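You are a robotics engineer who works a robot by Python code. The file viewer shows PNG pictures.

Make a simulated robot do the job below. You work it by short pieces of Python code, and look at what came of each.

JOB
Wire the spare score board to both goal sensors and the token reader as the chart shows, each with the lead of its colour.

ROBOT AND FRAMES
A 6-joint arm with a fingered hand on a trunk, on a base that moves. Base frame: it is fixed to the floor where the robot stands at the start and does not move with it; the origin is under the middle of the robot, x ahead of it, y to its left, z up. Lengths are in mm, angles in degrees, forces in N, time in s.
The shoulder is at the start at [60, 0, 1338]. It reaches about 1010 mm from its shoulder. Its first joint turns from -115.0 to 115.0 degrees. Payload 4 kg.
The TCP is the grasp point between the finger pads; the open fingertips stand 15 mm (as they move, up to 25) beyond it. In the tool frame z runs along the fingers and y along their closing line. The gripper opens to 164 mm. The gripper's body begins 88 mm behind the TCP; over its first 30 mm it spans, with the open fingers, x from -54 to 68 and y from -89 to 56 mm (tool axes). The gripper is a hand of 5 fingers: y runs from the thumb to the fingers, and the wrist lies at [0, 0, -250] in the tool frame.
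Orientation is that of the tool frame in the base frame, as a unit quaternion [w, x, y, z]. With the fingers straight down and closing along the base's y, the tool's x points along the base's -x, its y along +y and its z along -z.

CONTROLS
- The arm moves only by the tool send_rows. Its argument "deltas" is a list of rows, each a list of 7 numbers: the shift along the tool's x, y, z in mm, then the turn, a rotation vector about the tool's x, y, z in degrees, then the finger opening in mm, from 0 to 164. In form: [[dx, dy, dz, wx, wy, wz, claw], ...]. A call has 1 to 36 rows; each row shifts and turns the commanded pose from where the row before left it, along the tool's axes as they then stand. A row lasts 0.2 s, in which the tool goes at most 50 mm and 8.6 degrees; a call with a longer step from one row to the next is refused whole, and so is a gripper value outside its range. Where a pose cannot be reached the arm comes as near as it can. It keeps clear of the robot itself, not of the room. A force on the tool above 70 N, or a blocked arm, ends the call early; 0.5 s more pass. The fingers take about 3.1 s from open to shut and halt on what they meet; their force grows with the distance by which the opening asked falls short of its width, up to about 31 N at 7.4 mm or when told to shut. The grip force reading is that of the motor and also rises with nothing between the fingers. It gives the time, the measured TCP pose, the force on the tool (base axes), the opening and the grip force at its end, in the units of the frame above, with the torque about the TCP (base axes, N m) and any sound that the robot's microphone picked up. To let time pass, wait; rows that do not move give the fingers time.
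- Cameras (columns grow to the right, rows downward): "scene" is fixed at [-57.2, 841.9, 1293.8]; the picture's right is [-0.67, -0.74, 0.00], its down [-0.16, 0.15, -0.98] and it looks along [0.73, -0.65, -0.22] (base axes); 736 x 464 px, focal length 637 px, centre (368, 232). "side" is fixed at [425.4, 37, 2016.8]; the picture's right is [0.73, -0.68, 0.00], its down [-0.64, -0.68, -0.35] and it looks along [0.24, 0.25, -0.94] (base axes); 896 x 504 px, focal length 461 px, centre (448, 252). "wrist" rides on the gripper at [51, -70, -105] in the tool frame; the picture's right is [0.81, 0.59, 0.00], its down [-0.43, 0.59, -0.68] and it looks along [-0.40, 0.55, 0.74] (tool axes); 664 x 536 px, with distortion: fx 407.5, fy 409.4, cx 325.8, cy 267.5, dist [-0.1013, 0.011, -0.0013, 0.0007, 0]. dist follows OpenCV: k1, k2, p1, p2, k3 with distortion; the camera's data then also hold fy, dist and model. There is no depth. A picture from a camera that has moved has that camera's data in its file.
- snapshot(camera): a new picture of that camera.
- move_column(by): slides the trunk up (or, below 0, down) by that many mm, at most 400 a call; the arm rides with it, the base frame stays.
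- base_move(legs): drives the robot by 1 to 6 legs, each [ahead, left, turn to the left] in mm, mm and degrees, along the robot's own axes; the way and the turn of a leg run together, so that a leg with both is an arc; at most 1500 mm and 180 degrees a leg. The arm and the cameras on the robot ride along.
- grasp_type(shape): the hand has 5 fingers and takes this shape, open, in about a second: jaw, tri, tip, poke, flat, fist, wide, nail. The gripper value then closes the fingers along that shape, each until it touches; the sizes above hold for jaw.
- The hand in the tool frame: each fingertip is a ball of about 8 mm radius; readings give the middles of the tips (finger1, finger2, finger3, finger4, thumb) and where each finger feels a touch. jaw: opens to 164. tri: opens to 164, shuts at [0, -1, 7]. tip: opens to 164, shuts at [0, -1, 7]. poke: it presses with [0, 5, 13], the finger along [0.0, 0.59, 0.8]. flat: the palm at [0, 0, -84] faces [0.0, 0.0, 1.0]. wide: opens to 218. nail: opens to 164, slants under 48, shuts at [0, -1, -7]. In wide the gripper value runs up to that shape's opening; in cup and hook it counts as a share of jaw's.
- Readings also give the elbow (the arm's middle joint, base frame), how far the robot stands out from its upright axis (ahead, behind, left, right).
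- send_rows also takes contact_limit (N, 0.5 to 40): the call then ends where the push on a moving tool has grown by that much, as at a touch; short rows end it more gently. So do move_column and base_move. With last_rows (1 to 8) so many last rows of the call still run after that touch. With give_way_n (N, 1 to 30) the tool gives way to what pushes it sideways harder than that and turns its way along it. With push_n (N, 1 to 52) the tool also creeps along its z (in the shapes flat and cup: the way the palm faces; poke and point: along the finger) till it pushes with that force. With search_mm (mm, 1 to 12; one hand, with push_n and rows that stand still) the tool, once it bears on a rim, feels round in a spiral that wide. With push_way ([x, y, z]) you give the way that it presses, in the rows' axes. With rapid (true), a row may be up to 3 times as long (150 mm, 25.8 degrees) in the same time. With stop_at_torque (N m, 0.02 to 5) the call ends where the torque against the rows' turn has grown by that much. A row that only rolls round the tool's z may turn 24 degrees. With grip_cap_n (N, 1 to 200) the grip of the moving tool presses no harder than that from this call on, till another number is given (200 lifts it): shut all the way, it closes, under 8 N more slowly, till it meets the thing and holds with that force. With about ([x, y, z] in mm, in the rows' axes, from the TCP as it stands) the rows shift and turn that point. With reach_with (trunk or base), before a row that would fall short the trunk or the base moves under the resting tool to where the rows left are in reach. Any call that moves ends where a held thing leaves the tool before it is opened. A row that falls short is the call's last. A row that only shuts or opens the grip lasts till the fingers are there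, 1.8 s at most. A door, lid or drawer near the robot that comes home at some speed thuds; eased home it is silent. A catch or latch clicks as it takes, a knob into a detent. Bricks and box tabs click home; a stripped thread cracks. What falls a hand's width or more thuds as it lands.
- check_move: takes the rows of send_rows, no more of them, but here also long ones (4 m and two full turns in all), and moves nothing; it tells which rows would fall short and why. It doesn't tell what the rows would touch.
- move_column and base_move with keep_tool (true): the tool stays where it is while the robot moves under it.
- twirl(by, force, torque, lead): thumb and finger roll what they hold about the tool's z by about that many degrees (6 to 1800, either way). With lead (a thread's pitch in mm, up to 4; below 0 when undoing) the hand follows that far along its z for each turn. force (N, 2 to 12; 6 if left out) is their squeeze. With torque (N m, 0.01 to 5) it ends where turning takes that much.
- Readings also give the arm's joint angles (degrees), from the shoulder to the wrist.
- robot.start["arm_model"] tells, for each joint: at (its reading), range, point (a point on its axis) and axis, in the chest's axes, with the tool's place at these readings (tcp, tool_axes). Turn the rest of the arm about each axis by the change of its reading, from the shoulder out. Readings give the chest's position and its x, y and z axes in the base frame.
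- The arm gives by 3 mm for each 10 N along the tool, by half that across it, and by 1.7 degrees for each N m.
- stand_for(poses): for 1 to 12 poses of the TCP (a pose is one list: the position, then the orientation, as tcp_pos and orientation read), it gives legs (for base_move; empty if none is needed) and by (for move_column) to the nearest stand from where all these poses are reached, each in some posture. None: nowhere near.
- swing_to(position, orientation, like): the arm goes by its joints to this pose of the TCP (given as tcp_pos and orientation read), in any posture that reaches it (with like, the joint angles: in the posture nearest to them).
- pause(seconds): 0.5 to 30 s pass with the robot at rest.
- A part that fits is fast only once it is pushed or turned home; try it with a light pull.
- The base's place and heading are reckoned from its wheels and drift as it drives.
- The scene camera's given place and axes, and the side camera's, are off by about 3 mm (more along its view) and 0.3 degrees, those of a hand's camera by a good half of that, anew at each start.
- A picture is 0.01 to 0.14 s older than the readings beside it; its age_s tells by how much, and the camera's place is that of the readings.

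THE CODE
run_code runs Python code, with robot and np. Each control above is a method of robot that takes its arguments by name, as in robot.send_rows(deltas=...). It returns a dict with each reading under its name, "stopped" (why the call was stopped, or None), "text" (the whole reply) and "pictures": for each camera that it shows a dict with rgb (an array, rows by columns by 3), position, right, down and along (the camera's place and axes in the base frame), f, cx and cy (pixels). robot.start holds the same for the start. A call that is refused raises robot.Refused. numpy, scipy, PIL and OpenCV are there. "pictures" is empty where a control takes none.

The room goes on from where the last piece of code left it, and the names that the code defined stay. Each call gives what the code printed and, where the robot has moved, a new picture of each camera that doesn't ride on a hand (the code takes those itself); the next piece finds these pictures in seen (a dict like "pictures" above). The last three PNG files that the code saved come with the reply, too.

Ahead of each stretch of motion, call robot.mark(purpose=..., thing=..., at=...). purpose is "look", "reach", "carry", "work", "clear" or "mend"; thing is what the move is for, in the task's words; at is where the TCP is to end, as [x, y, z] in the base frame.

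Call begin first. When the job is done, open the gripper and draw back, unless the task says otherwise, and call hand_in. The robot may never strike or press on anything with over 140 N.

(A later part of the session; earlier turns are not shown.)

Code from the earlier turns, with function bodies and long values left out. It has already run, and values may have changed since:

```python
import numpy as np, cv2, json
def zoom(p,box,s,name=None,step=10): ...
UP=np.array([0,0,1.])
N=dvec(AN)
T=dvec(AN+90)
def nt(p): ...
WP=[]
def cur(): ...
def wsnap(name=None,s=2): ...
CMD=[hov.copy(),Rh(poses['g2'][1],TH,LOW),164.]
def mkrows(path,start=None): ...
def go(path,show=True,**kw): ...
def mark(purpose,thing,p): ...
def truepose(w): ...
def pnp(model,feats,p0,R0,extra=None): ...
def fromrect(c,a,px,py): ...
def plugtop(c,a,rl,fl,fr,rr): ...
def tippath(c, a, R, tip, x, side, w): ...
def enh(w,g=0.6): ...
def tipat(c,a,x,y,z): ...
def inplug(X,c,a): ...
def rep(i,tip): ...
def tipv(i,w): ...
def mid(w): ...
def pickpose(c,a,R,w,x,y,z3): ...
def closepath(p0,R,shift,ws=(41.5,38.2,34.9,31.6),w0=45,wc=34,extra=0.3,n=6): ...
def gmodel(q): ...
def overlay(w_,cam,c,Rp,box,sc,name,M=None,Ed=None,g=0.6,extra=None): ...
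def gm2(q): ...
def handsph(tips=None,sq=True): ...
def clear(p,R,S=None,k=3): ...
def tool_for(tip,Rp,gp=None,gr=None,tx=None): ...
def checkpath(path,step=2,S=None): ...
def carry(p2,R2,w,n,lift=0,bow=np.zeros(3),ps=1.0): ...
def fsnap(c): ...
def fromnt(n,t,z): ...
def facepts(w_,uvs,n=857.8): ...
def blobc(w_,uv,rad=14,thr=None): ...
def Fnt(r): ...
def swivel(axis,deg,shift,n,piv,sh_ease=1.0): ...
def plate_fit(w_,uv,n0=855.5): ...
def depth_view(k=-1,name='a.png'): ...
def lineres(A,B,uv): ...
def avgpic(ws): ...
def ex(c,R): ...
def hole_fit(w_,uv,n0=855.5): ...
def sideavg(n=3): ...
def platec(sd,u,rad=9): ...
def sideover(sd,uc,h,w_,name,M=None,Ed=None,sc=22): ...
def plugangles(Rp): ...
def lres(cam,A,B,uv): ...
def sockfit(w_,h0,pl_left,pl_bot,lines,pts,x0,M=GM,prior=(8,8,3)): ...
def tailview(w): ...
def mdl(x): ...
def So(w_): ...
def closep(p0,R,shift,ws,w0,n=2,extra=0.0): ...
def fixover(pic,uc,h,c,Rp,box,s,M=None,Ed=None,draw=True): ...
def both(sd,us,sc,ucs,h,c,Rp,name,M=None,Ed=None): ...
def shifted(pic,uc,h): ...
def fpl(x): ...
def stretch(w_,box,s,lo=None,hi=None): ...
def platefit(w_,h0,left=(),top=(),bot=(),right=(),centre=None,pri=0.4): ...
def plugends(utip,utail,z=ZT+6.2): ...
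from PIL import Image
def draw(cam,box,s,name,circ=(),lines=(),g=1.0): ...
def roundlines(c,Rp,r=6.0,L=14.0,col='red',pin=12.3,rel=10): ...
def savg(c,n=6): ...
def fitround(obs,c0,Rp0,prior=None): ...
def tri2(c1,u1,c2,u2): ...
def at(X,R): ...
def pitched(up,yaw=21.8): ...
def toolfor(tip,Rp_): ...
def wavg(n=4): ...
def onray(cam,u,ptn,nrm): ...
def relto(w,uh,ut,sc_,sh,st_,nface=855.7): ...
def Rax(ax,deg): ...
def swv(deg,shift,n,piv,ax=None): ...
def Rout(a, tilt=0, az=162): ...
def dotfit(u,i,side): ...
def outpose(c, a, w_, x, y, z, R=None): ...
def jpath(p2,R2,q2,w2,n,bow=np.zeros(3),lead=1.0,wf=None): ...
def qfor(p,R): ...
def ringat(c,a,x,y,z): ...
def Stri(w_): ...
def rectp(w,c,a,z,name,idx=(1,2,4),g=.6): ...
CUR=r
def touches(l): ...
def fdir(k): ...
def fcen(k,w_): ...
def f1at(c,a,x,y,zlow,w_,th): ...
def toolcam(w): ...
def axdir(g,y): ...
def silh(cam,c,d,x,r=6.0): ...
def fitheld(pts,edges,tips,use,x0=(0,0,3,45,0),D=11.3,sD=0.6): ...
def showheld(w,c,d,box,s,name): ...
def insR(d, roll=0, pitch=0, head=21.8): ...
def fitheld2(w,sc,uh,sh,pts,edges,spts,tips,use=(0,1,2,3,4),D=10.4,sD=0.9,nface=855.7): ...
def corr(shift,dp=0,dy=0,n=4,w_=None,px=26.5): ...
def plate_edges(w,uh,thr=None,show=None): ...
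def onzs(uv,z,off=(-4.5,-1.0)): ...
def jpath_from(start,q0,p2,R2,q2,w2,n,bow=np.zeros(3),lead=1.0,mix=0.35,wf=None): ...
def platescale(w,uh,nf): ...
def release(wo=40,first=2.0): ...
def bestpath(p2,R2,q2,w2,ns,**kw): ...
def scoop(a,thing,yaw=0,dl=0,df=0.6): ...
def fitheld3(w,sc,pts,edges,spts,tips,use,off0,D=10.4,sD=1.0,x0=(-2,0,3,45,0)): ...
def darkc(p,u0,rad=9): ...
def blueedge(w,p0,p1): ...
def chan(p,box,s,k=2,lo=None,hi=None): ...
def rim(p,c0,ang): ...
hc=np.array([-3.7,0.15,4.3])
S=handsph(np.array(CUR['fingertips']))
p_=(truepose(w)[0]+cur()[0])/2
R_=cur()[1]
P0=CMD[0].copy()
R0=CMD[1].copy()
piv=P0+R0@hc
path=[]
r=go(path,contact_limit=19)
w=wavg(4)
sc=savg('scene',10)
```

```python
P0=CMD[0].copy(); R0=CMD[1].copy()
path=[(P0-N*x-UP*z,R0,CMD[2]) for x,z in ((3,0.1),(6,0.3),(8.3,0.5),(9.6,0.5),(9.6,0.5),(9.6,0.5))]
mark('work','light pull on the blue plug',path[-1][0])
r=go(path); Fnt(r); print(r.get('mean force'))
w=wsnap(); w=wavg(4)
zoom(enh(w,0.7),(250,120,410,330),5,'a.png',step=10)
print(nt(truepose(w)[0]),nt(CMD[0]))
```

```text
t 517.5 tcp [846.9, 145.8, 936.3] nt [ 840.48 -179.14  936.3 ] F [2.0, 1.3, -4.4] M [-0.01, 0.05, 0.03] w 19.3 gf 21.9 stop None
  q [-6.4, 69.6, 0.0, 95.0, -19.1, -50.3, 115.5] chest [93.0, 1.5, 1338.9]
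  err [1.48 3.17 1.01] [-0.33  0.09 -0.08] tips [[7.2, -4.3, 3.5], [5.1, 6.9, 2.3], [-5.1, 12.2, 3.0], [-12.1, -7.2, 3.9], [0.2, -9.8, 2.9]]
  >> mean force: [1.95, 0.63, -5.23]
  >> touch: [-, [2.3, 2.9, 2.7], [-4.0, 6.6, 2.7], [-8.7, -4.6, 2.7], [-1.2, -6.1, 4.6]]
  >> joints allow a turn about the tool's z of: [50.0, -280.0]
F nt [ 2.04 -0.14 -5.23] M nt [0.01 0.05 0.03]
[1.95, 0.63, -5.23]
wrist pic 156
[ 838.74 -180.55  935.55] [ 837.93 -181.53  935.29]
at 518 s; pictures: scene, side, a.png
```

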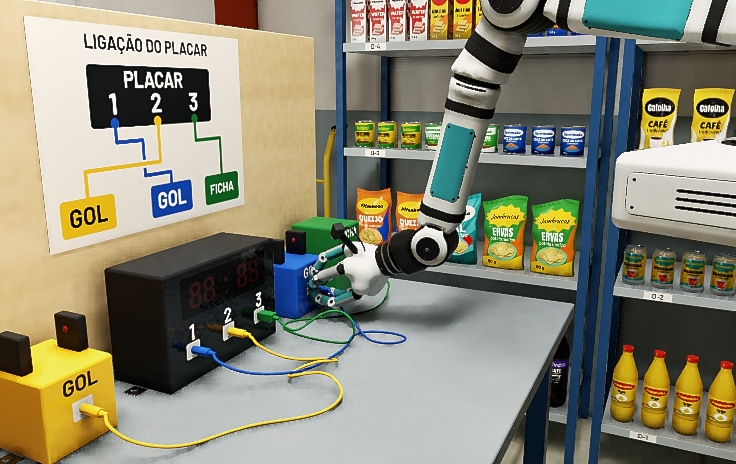

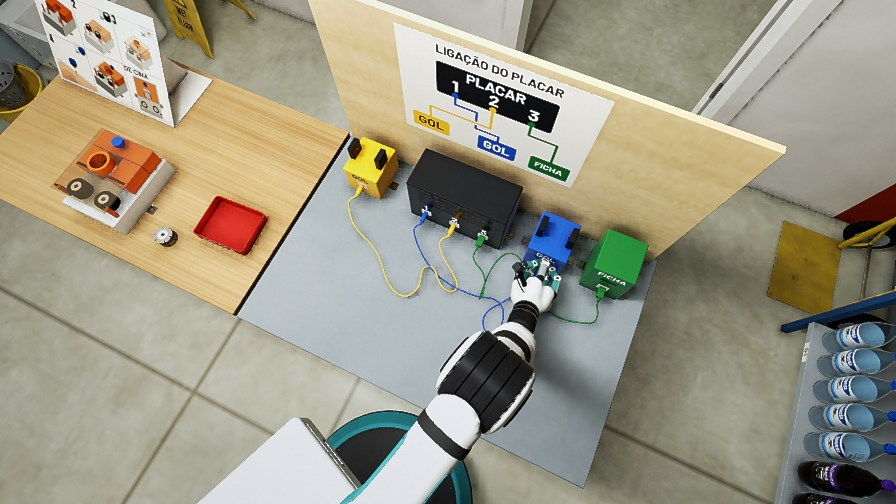

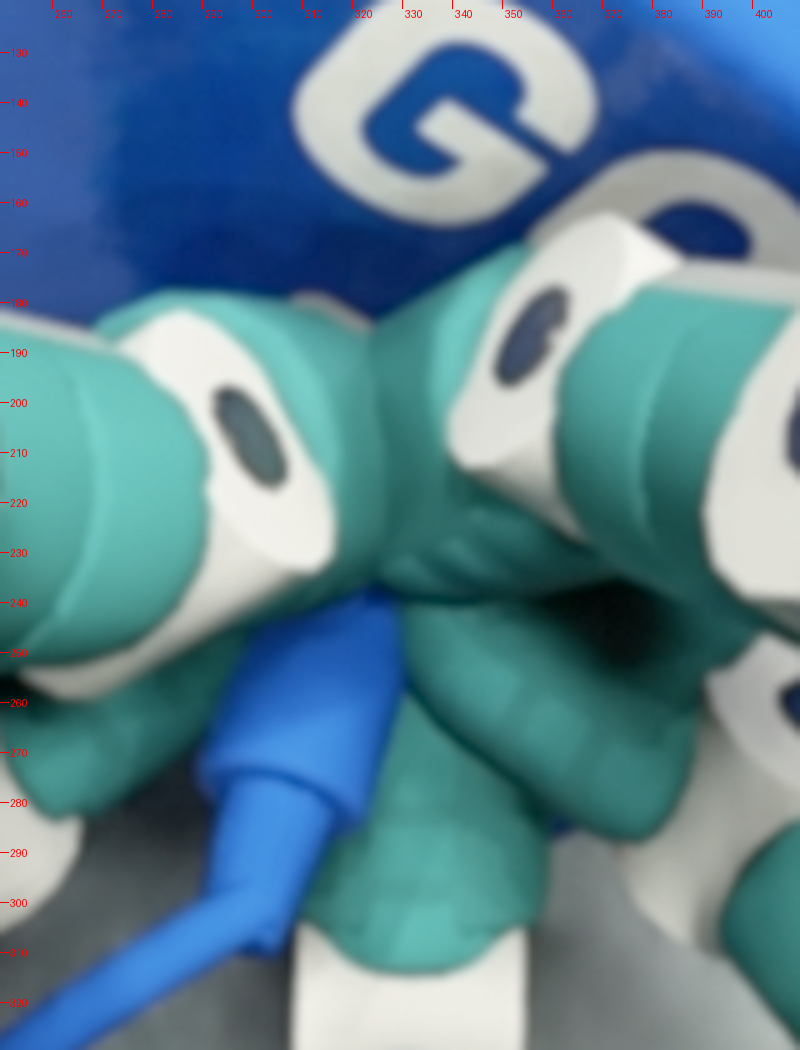

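```python
P0=CMD[0].copy(); R0=CMD[1].copy()
path=[(P0-N*x-UP*z,R0,CMD[2]) for x,z in ((0.8,1.0),(1.7,1.5),(1.7,1.5),(1.7,1.5))]
r=go(path); Fnt(r)
w=wsnap(); w=wavg(4)
zoom(enh(w,0.7),(250,120,410,330),5,'a.png',step=10)
print(nt(truepose(w)[0]),nt(CMD[0]))
```

```text
t 518.4 tcp [846.7, 145.6, 935.8] nt [ 840.22 -179.25  935.8 ] F [3.7, 2.3, -1.1] M [0.0, 0.0, 0.04] w 18.9 gf 21.9 stop None
  q [-6.4, 69.9, 0.0, 94.9, -19.2, -50.8, 115.4] chest [92.9, 1.6, 1338.9]
  err [2.86 3.6  2.01] [-0.26 -0.18  0.03] tips [[7.2, -4.3, 3.5], [5.1, 6.9, 2.3], [-5.1, 12.2, 3.0], [-12.1, -7.2, 3.9], [0.2, -9.8, 2.9]]
  >> mean force: [4.33, 2.5, 0.02]
  >> touch: [-, [1.8, 2.8, 3.4], [-4.6, 6.8, 2.3], [-8.6, -3.6, 3.3], [-1.8, -5.8, 3.9]]
  >> joints allow a turn about the tool's z of: [50.0, -280.0]
F nt [4.95 0.71 0.02] M nt [0.   0.   0.04]
wrist pic 157
[ 839.19 -180.19  934.78] [ 836.23 -181.53  933.79]
at 518 s; pictures: scene, side, a.png
```

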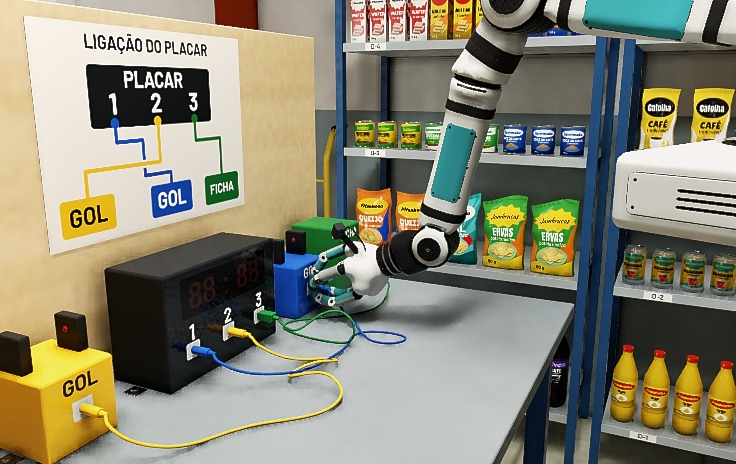

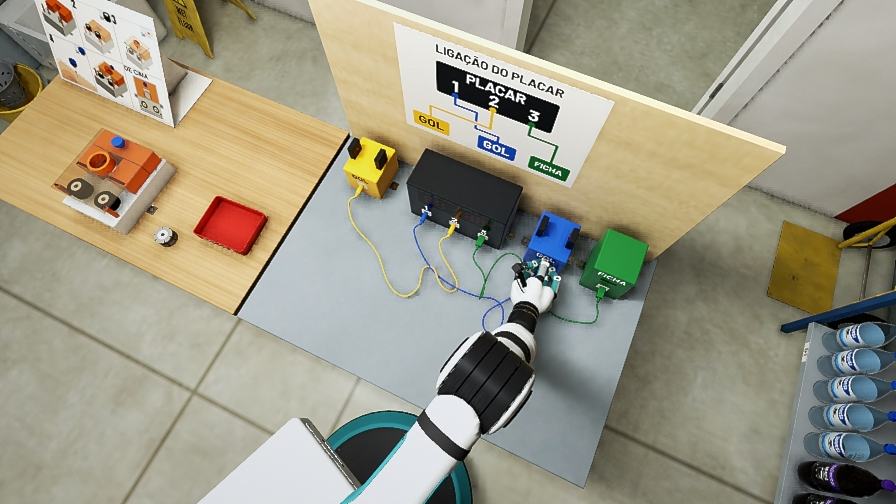

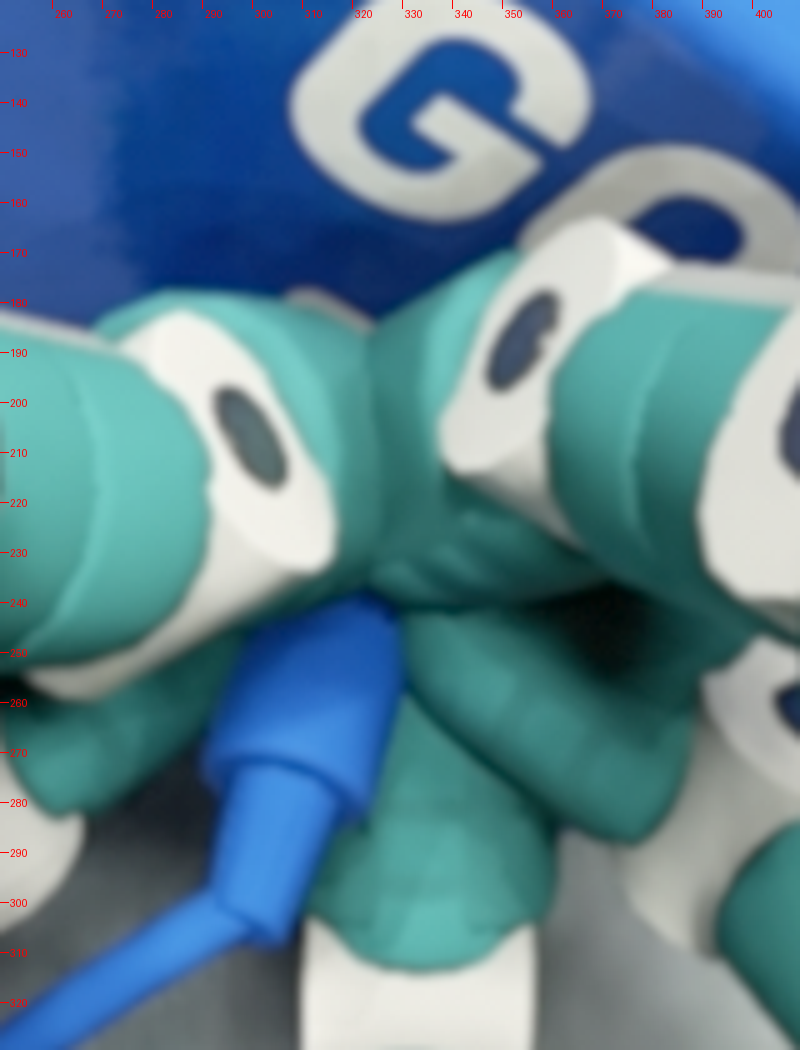

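```python
P0=CMD[0].copy(); R0=CMD[1].copy()
rows=[(0,-0.3,30),(-8,0.5,36),(-17,5,42),(-30,16,42),(-46,34,44),(-64,57,52),(-83,83,62),(-101,109,72),(-116,132,82),(-127,149,90),(-132,157,94)]
path=[(P0+N*a+UP*b,R0,c_) for a,b,c_ in rows]
for p_,R_,w_ in path: print(nt(p_).round(0),w_,clear(p_,R_,So(w_),2))
print(robot.check_move(deltas=mkrows(path))['text'])
```

```text
[ 836. -182.  933.] 30 [(-2.0, 'tip0', 'blue'), (4.4, 'dj0', 'blue')]
[ 828. -182.  934.] 36 [(4.7, 'tip0', 'blue'), (11.1, 'dj0', 'blue')]
[ 819. -182.  939.] 42 [(12.4, 'tip0', 'blue'), (20.2, 'dj0', 'blue')]
[ 806. -182.  950.] 42 [(25.4, 'tip0', 'blue'), (31.3, 'dj2', 'table')]
[ 790. -182.  968.] 44 [(43.8, 'tip0', 'blue'), (48.6, 'dj2', 'table')]
[ 772. -182.  991.] 52 [(68.6, 'dj2', 'table'), (70.1, 'tip1', 'blue')]
[ 753. -182. 1017.] 62 [(90.8, 'dj2', 'table'), (93.1, 'dj3', 'table')]
[ 735. -182. 1043.] 72 [(113.0, 'dj2', 'table'), (115.6, 'dj3', 'table')]
[ 720. -182. 1066.] 82 [(132.3, 'dj2', 'table'), (135.0, 'dj3', 'table')]
[ 709. -182. 1083.] 90 [(146.3, 'dj2', 'table'), (149.2, 'dj3', 'table')]
[ 704. -182. 1091.] 94 [(152.8, 'dj2', 'table'), (155.8, 'dj3', 'table')]
every row is in reach
fingertips at the last pose, as now bent (base frame): [[726.0, 98.0, 1098.0], [727.0, 88.0, 1093.0], [724.0, 85.0, 1083.0], [717.0, 104.0, 1082.0], [721.0, 105.0, 1094.0]]
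at 518 s; pictures: scene, side
```

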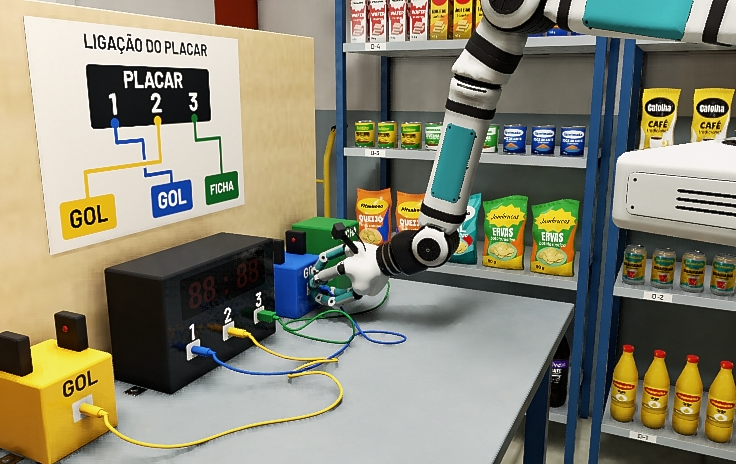

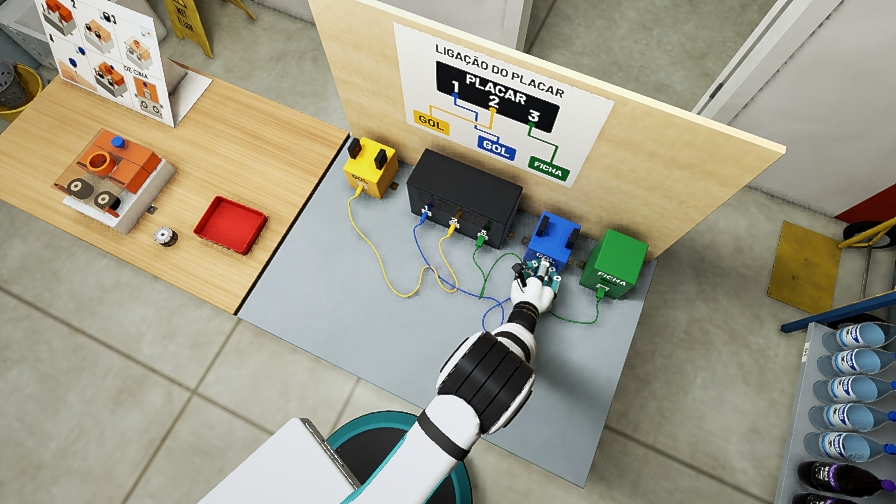

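```python
rows=[(0,0,26),(-5,0,32),(-12,2,38),(-21,7,42),(-33,18,42),(-48,36,44),(-65,58,52),(-83,83,62),(-101,109,72),(-116,132,82),(-127,149,90),(-132,157,94)]
path=[(P0+N*a+UP*b,R0,c_) for a,b,c_ in rows]
mark('clear','blue lead',path[-1][0])
r=go(path); Fnt(r)
w=wsnap('a.png',1.5); sc=savg('scene',12); sd=savg('side',12)
zoom(enh(sc,0.85),(60,240,420,460),3.6,'b.png',step=20)
zoom(enh(sd,0.85),(330,130,660,350),4,'c.png',step=20)
```

```text
t 522.1 tcp [720.7, 94.8, 1092.0] nt [ 704.37 -179.62 1092.  ] F [-0.2, -0.3, 0.2] M [0.02, 0.04, 0.0] w 86.7 gf 0.1 stop None
  q [-0.8, 38.5, 0.0, 131.2, -24.1, -55.6, 114.6] chest [91.5, 2.0, 1337.8]
  err [-0.58  1.82  1.21] [-0.26 -0.08  0.06] tips [[48.8, -15.3, 7.2], [29.4, 41.5, 7.3], [-30.7, 40.6, 7.9], [-47.7, -16.7, 7.2], [-0.4, -51.6, 7.0]]
  >> joints allow a turn about the tool's z of: [50.0, -280.0]
F nt [-0.3 -0.2  0.2] M nt [0.03 0.03 0.  ]
wrist pic 158
at 522 s; pictures: scene, side, a.png, b.png, c.png
```

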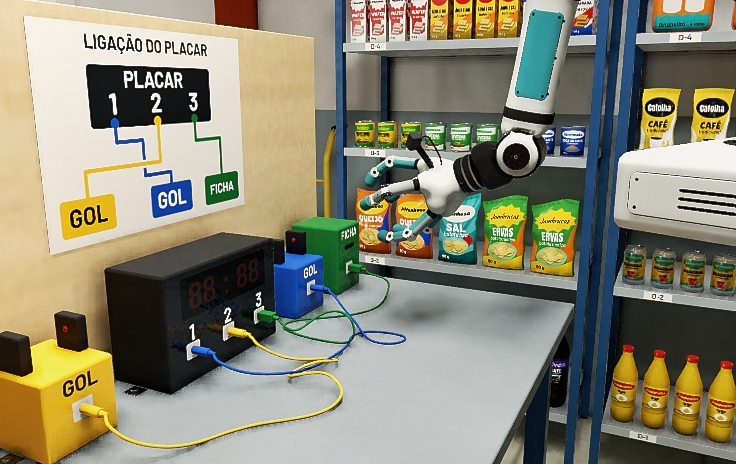

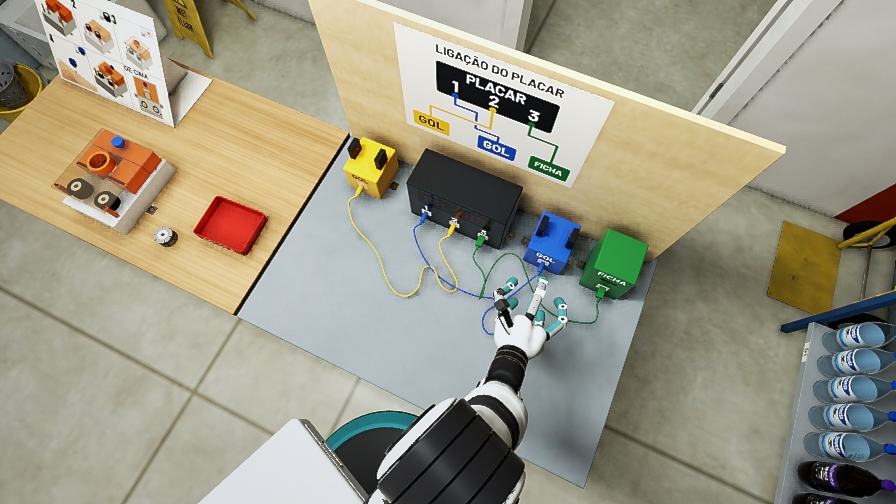

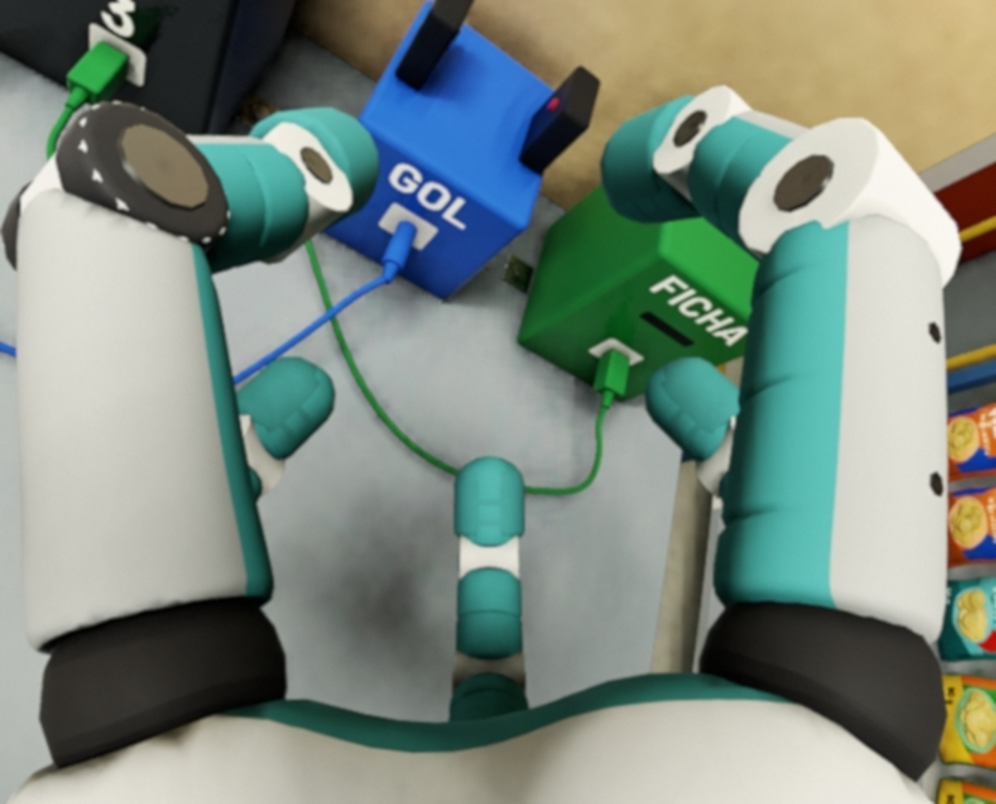

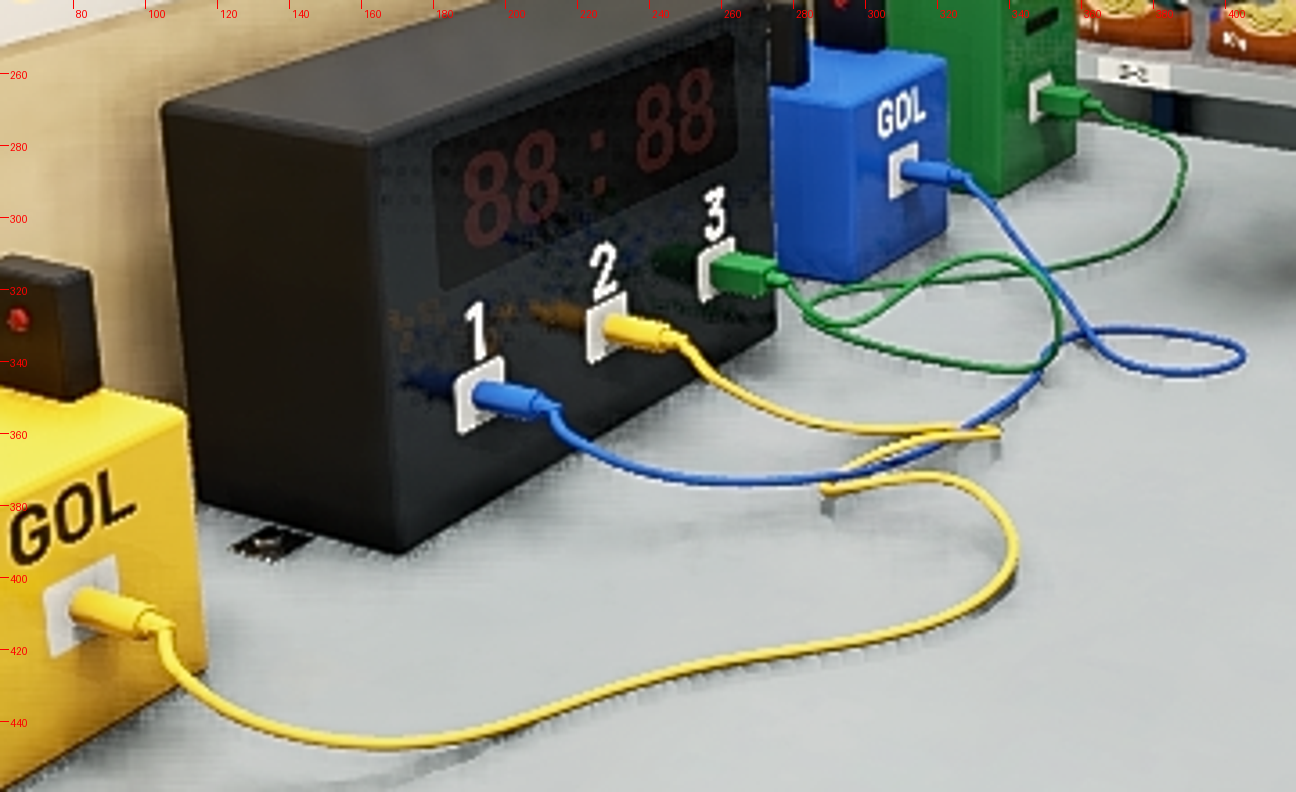

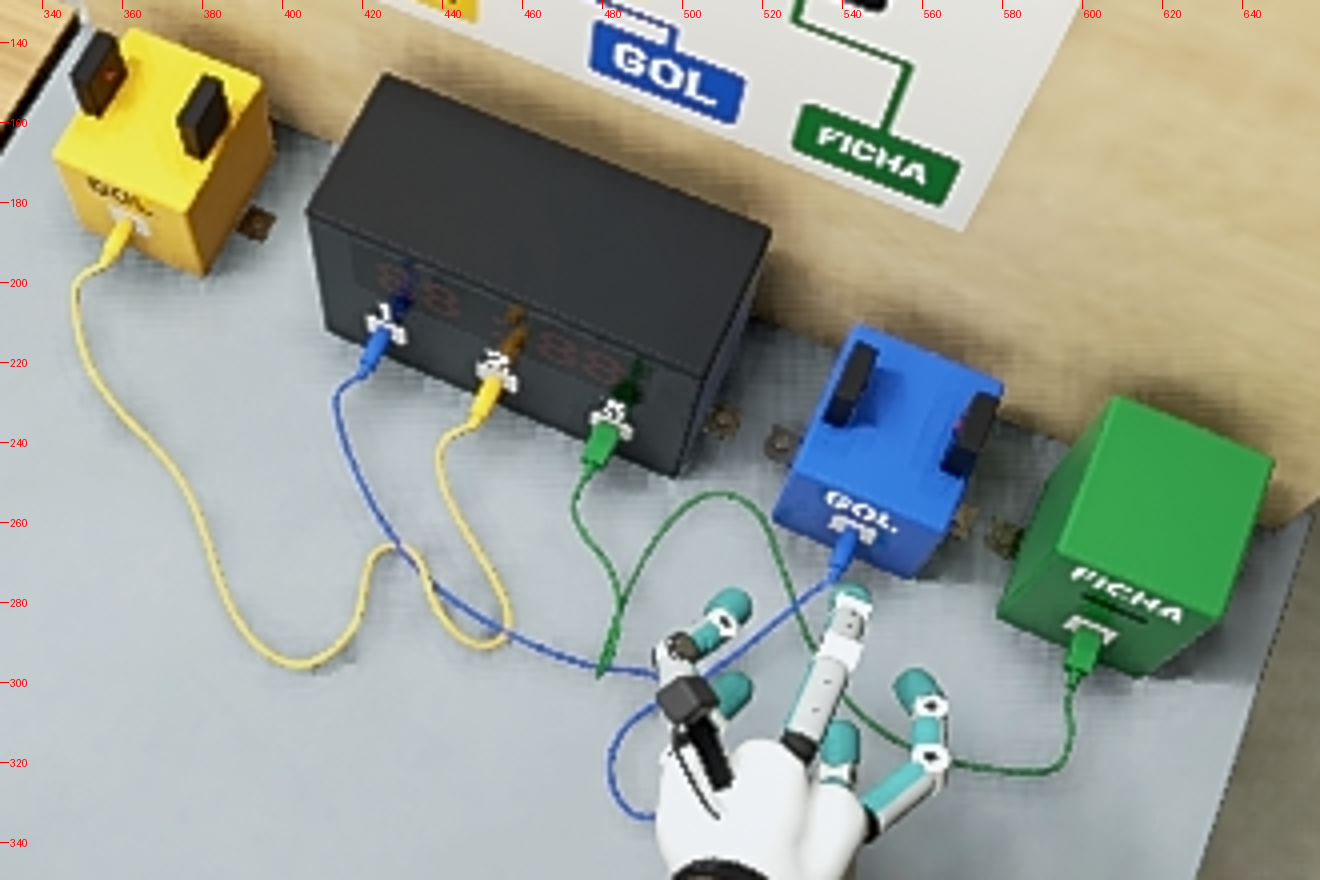

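```python
boxes=[(68,392,112,426),(182,334,226,368),(218,315,262,349),(248,298,292,332),(300,271,344,305),(338,251,382,285)]
ims=[zoom(enh(sc,0.85),b,10,None,step=10) for b in boxes]
o=Image.new('RGB',(3*440,2*340))
for i,im in enumerate(ims): o.paste(im,((i%3)*440,(i//3)*340))
o.save('a.png')
s0=robot.start['pictures']
o=Image.new('RGB',(896,1008)); o.paste(Image.fromarray(s0['side']['rgb']),(0,0)); o.paste(Image.fromarray(sd['rgb']),(0,504)); o.save('b.png')
o=Image.new('RGB',(736,928)); o.paste(Image.fromarray(s0['scene']['rgb']),(0,0)); o.paste(Image.fromarray(sc['rgb']),(0,464)); o.save('c.png')
```

```text
at 522 s; pictures: a.png, b.png, c.png
```

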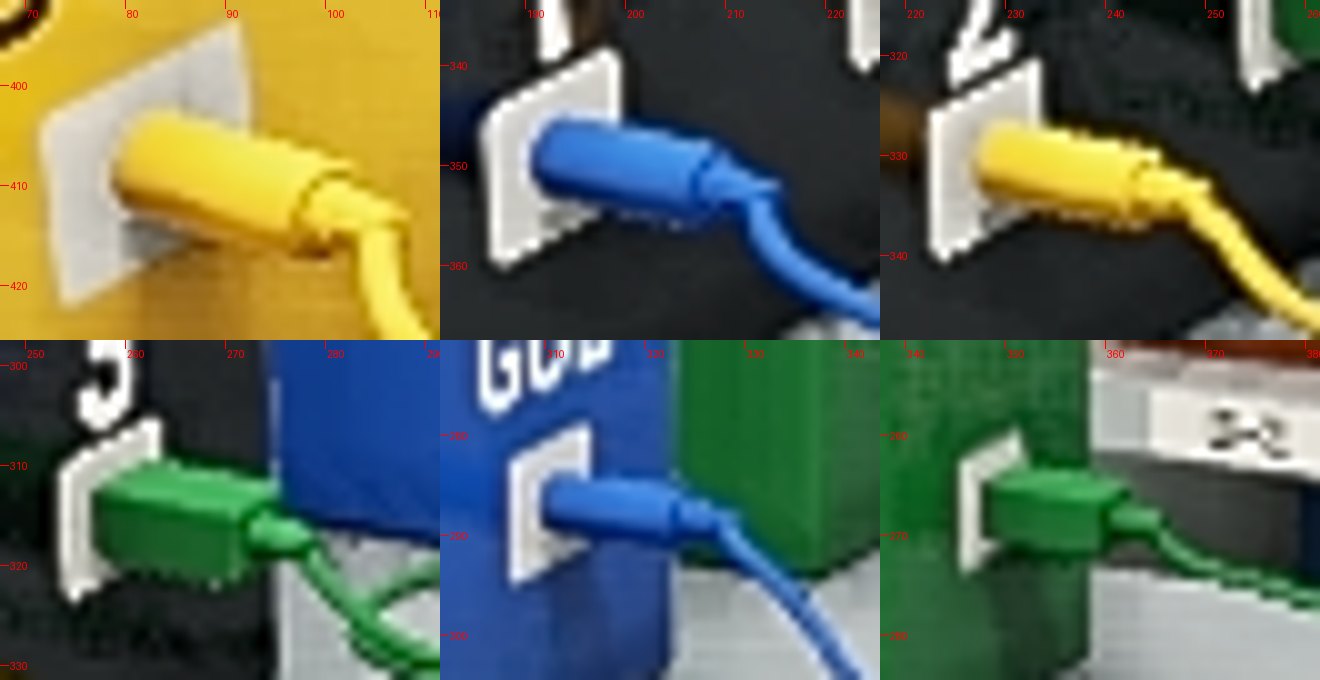

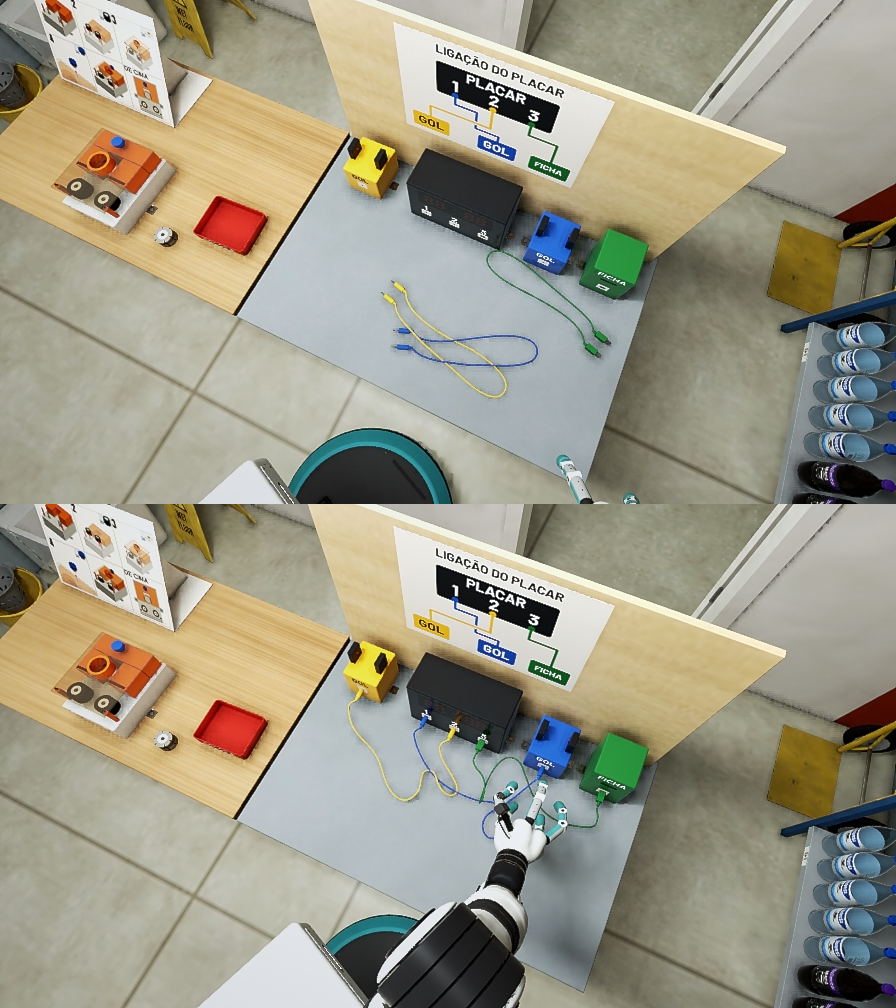

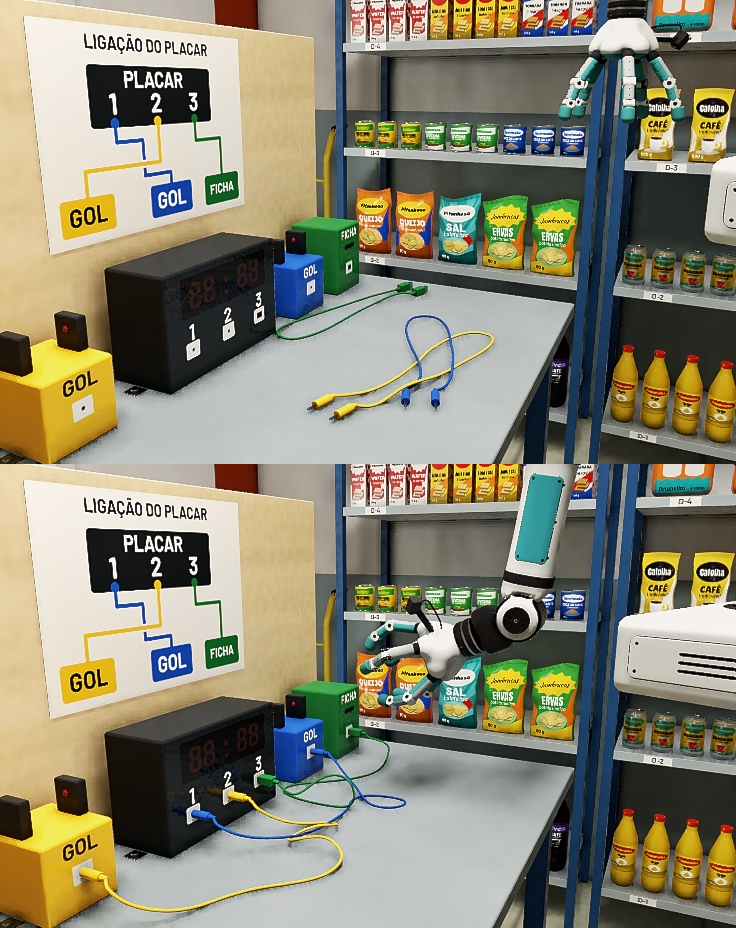

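Request:
hand_in()

```text
Handed in.
```

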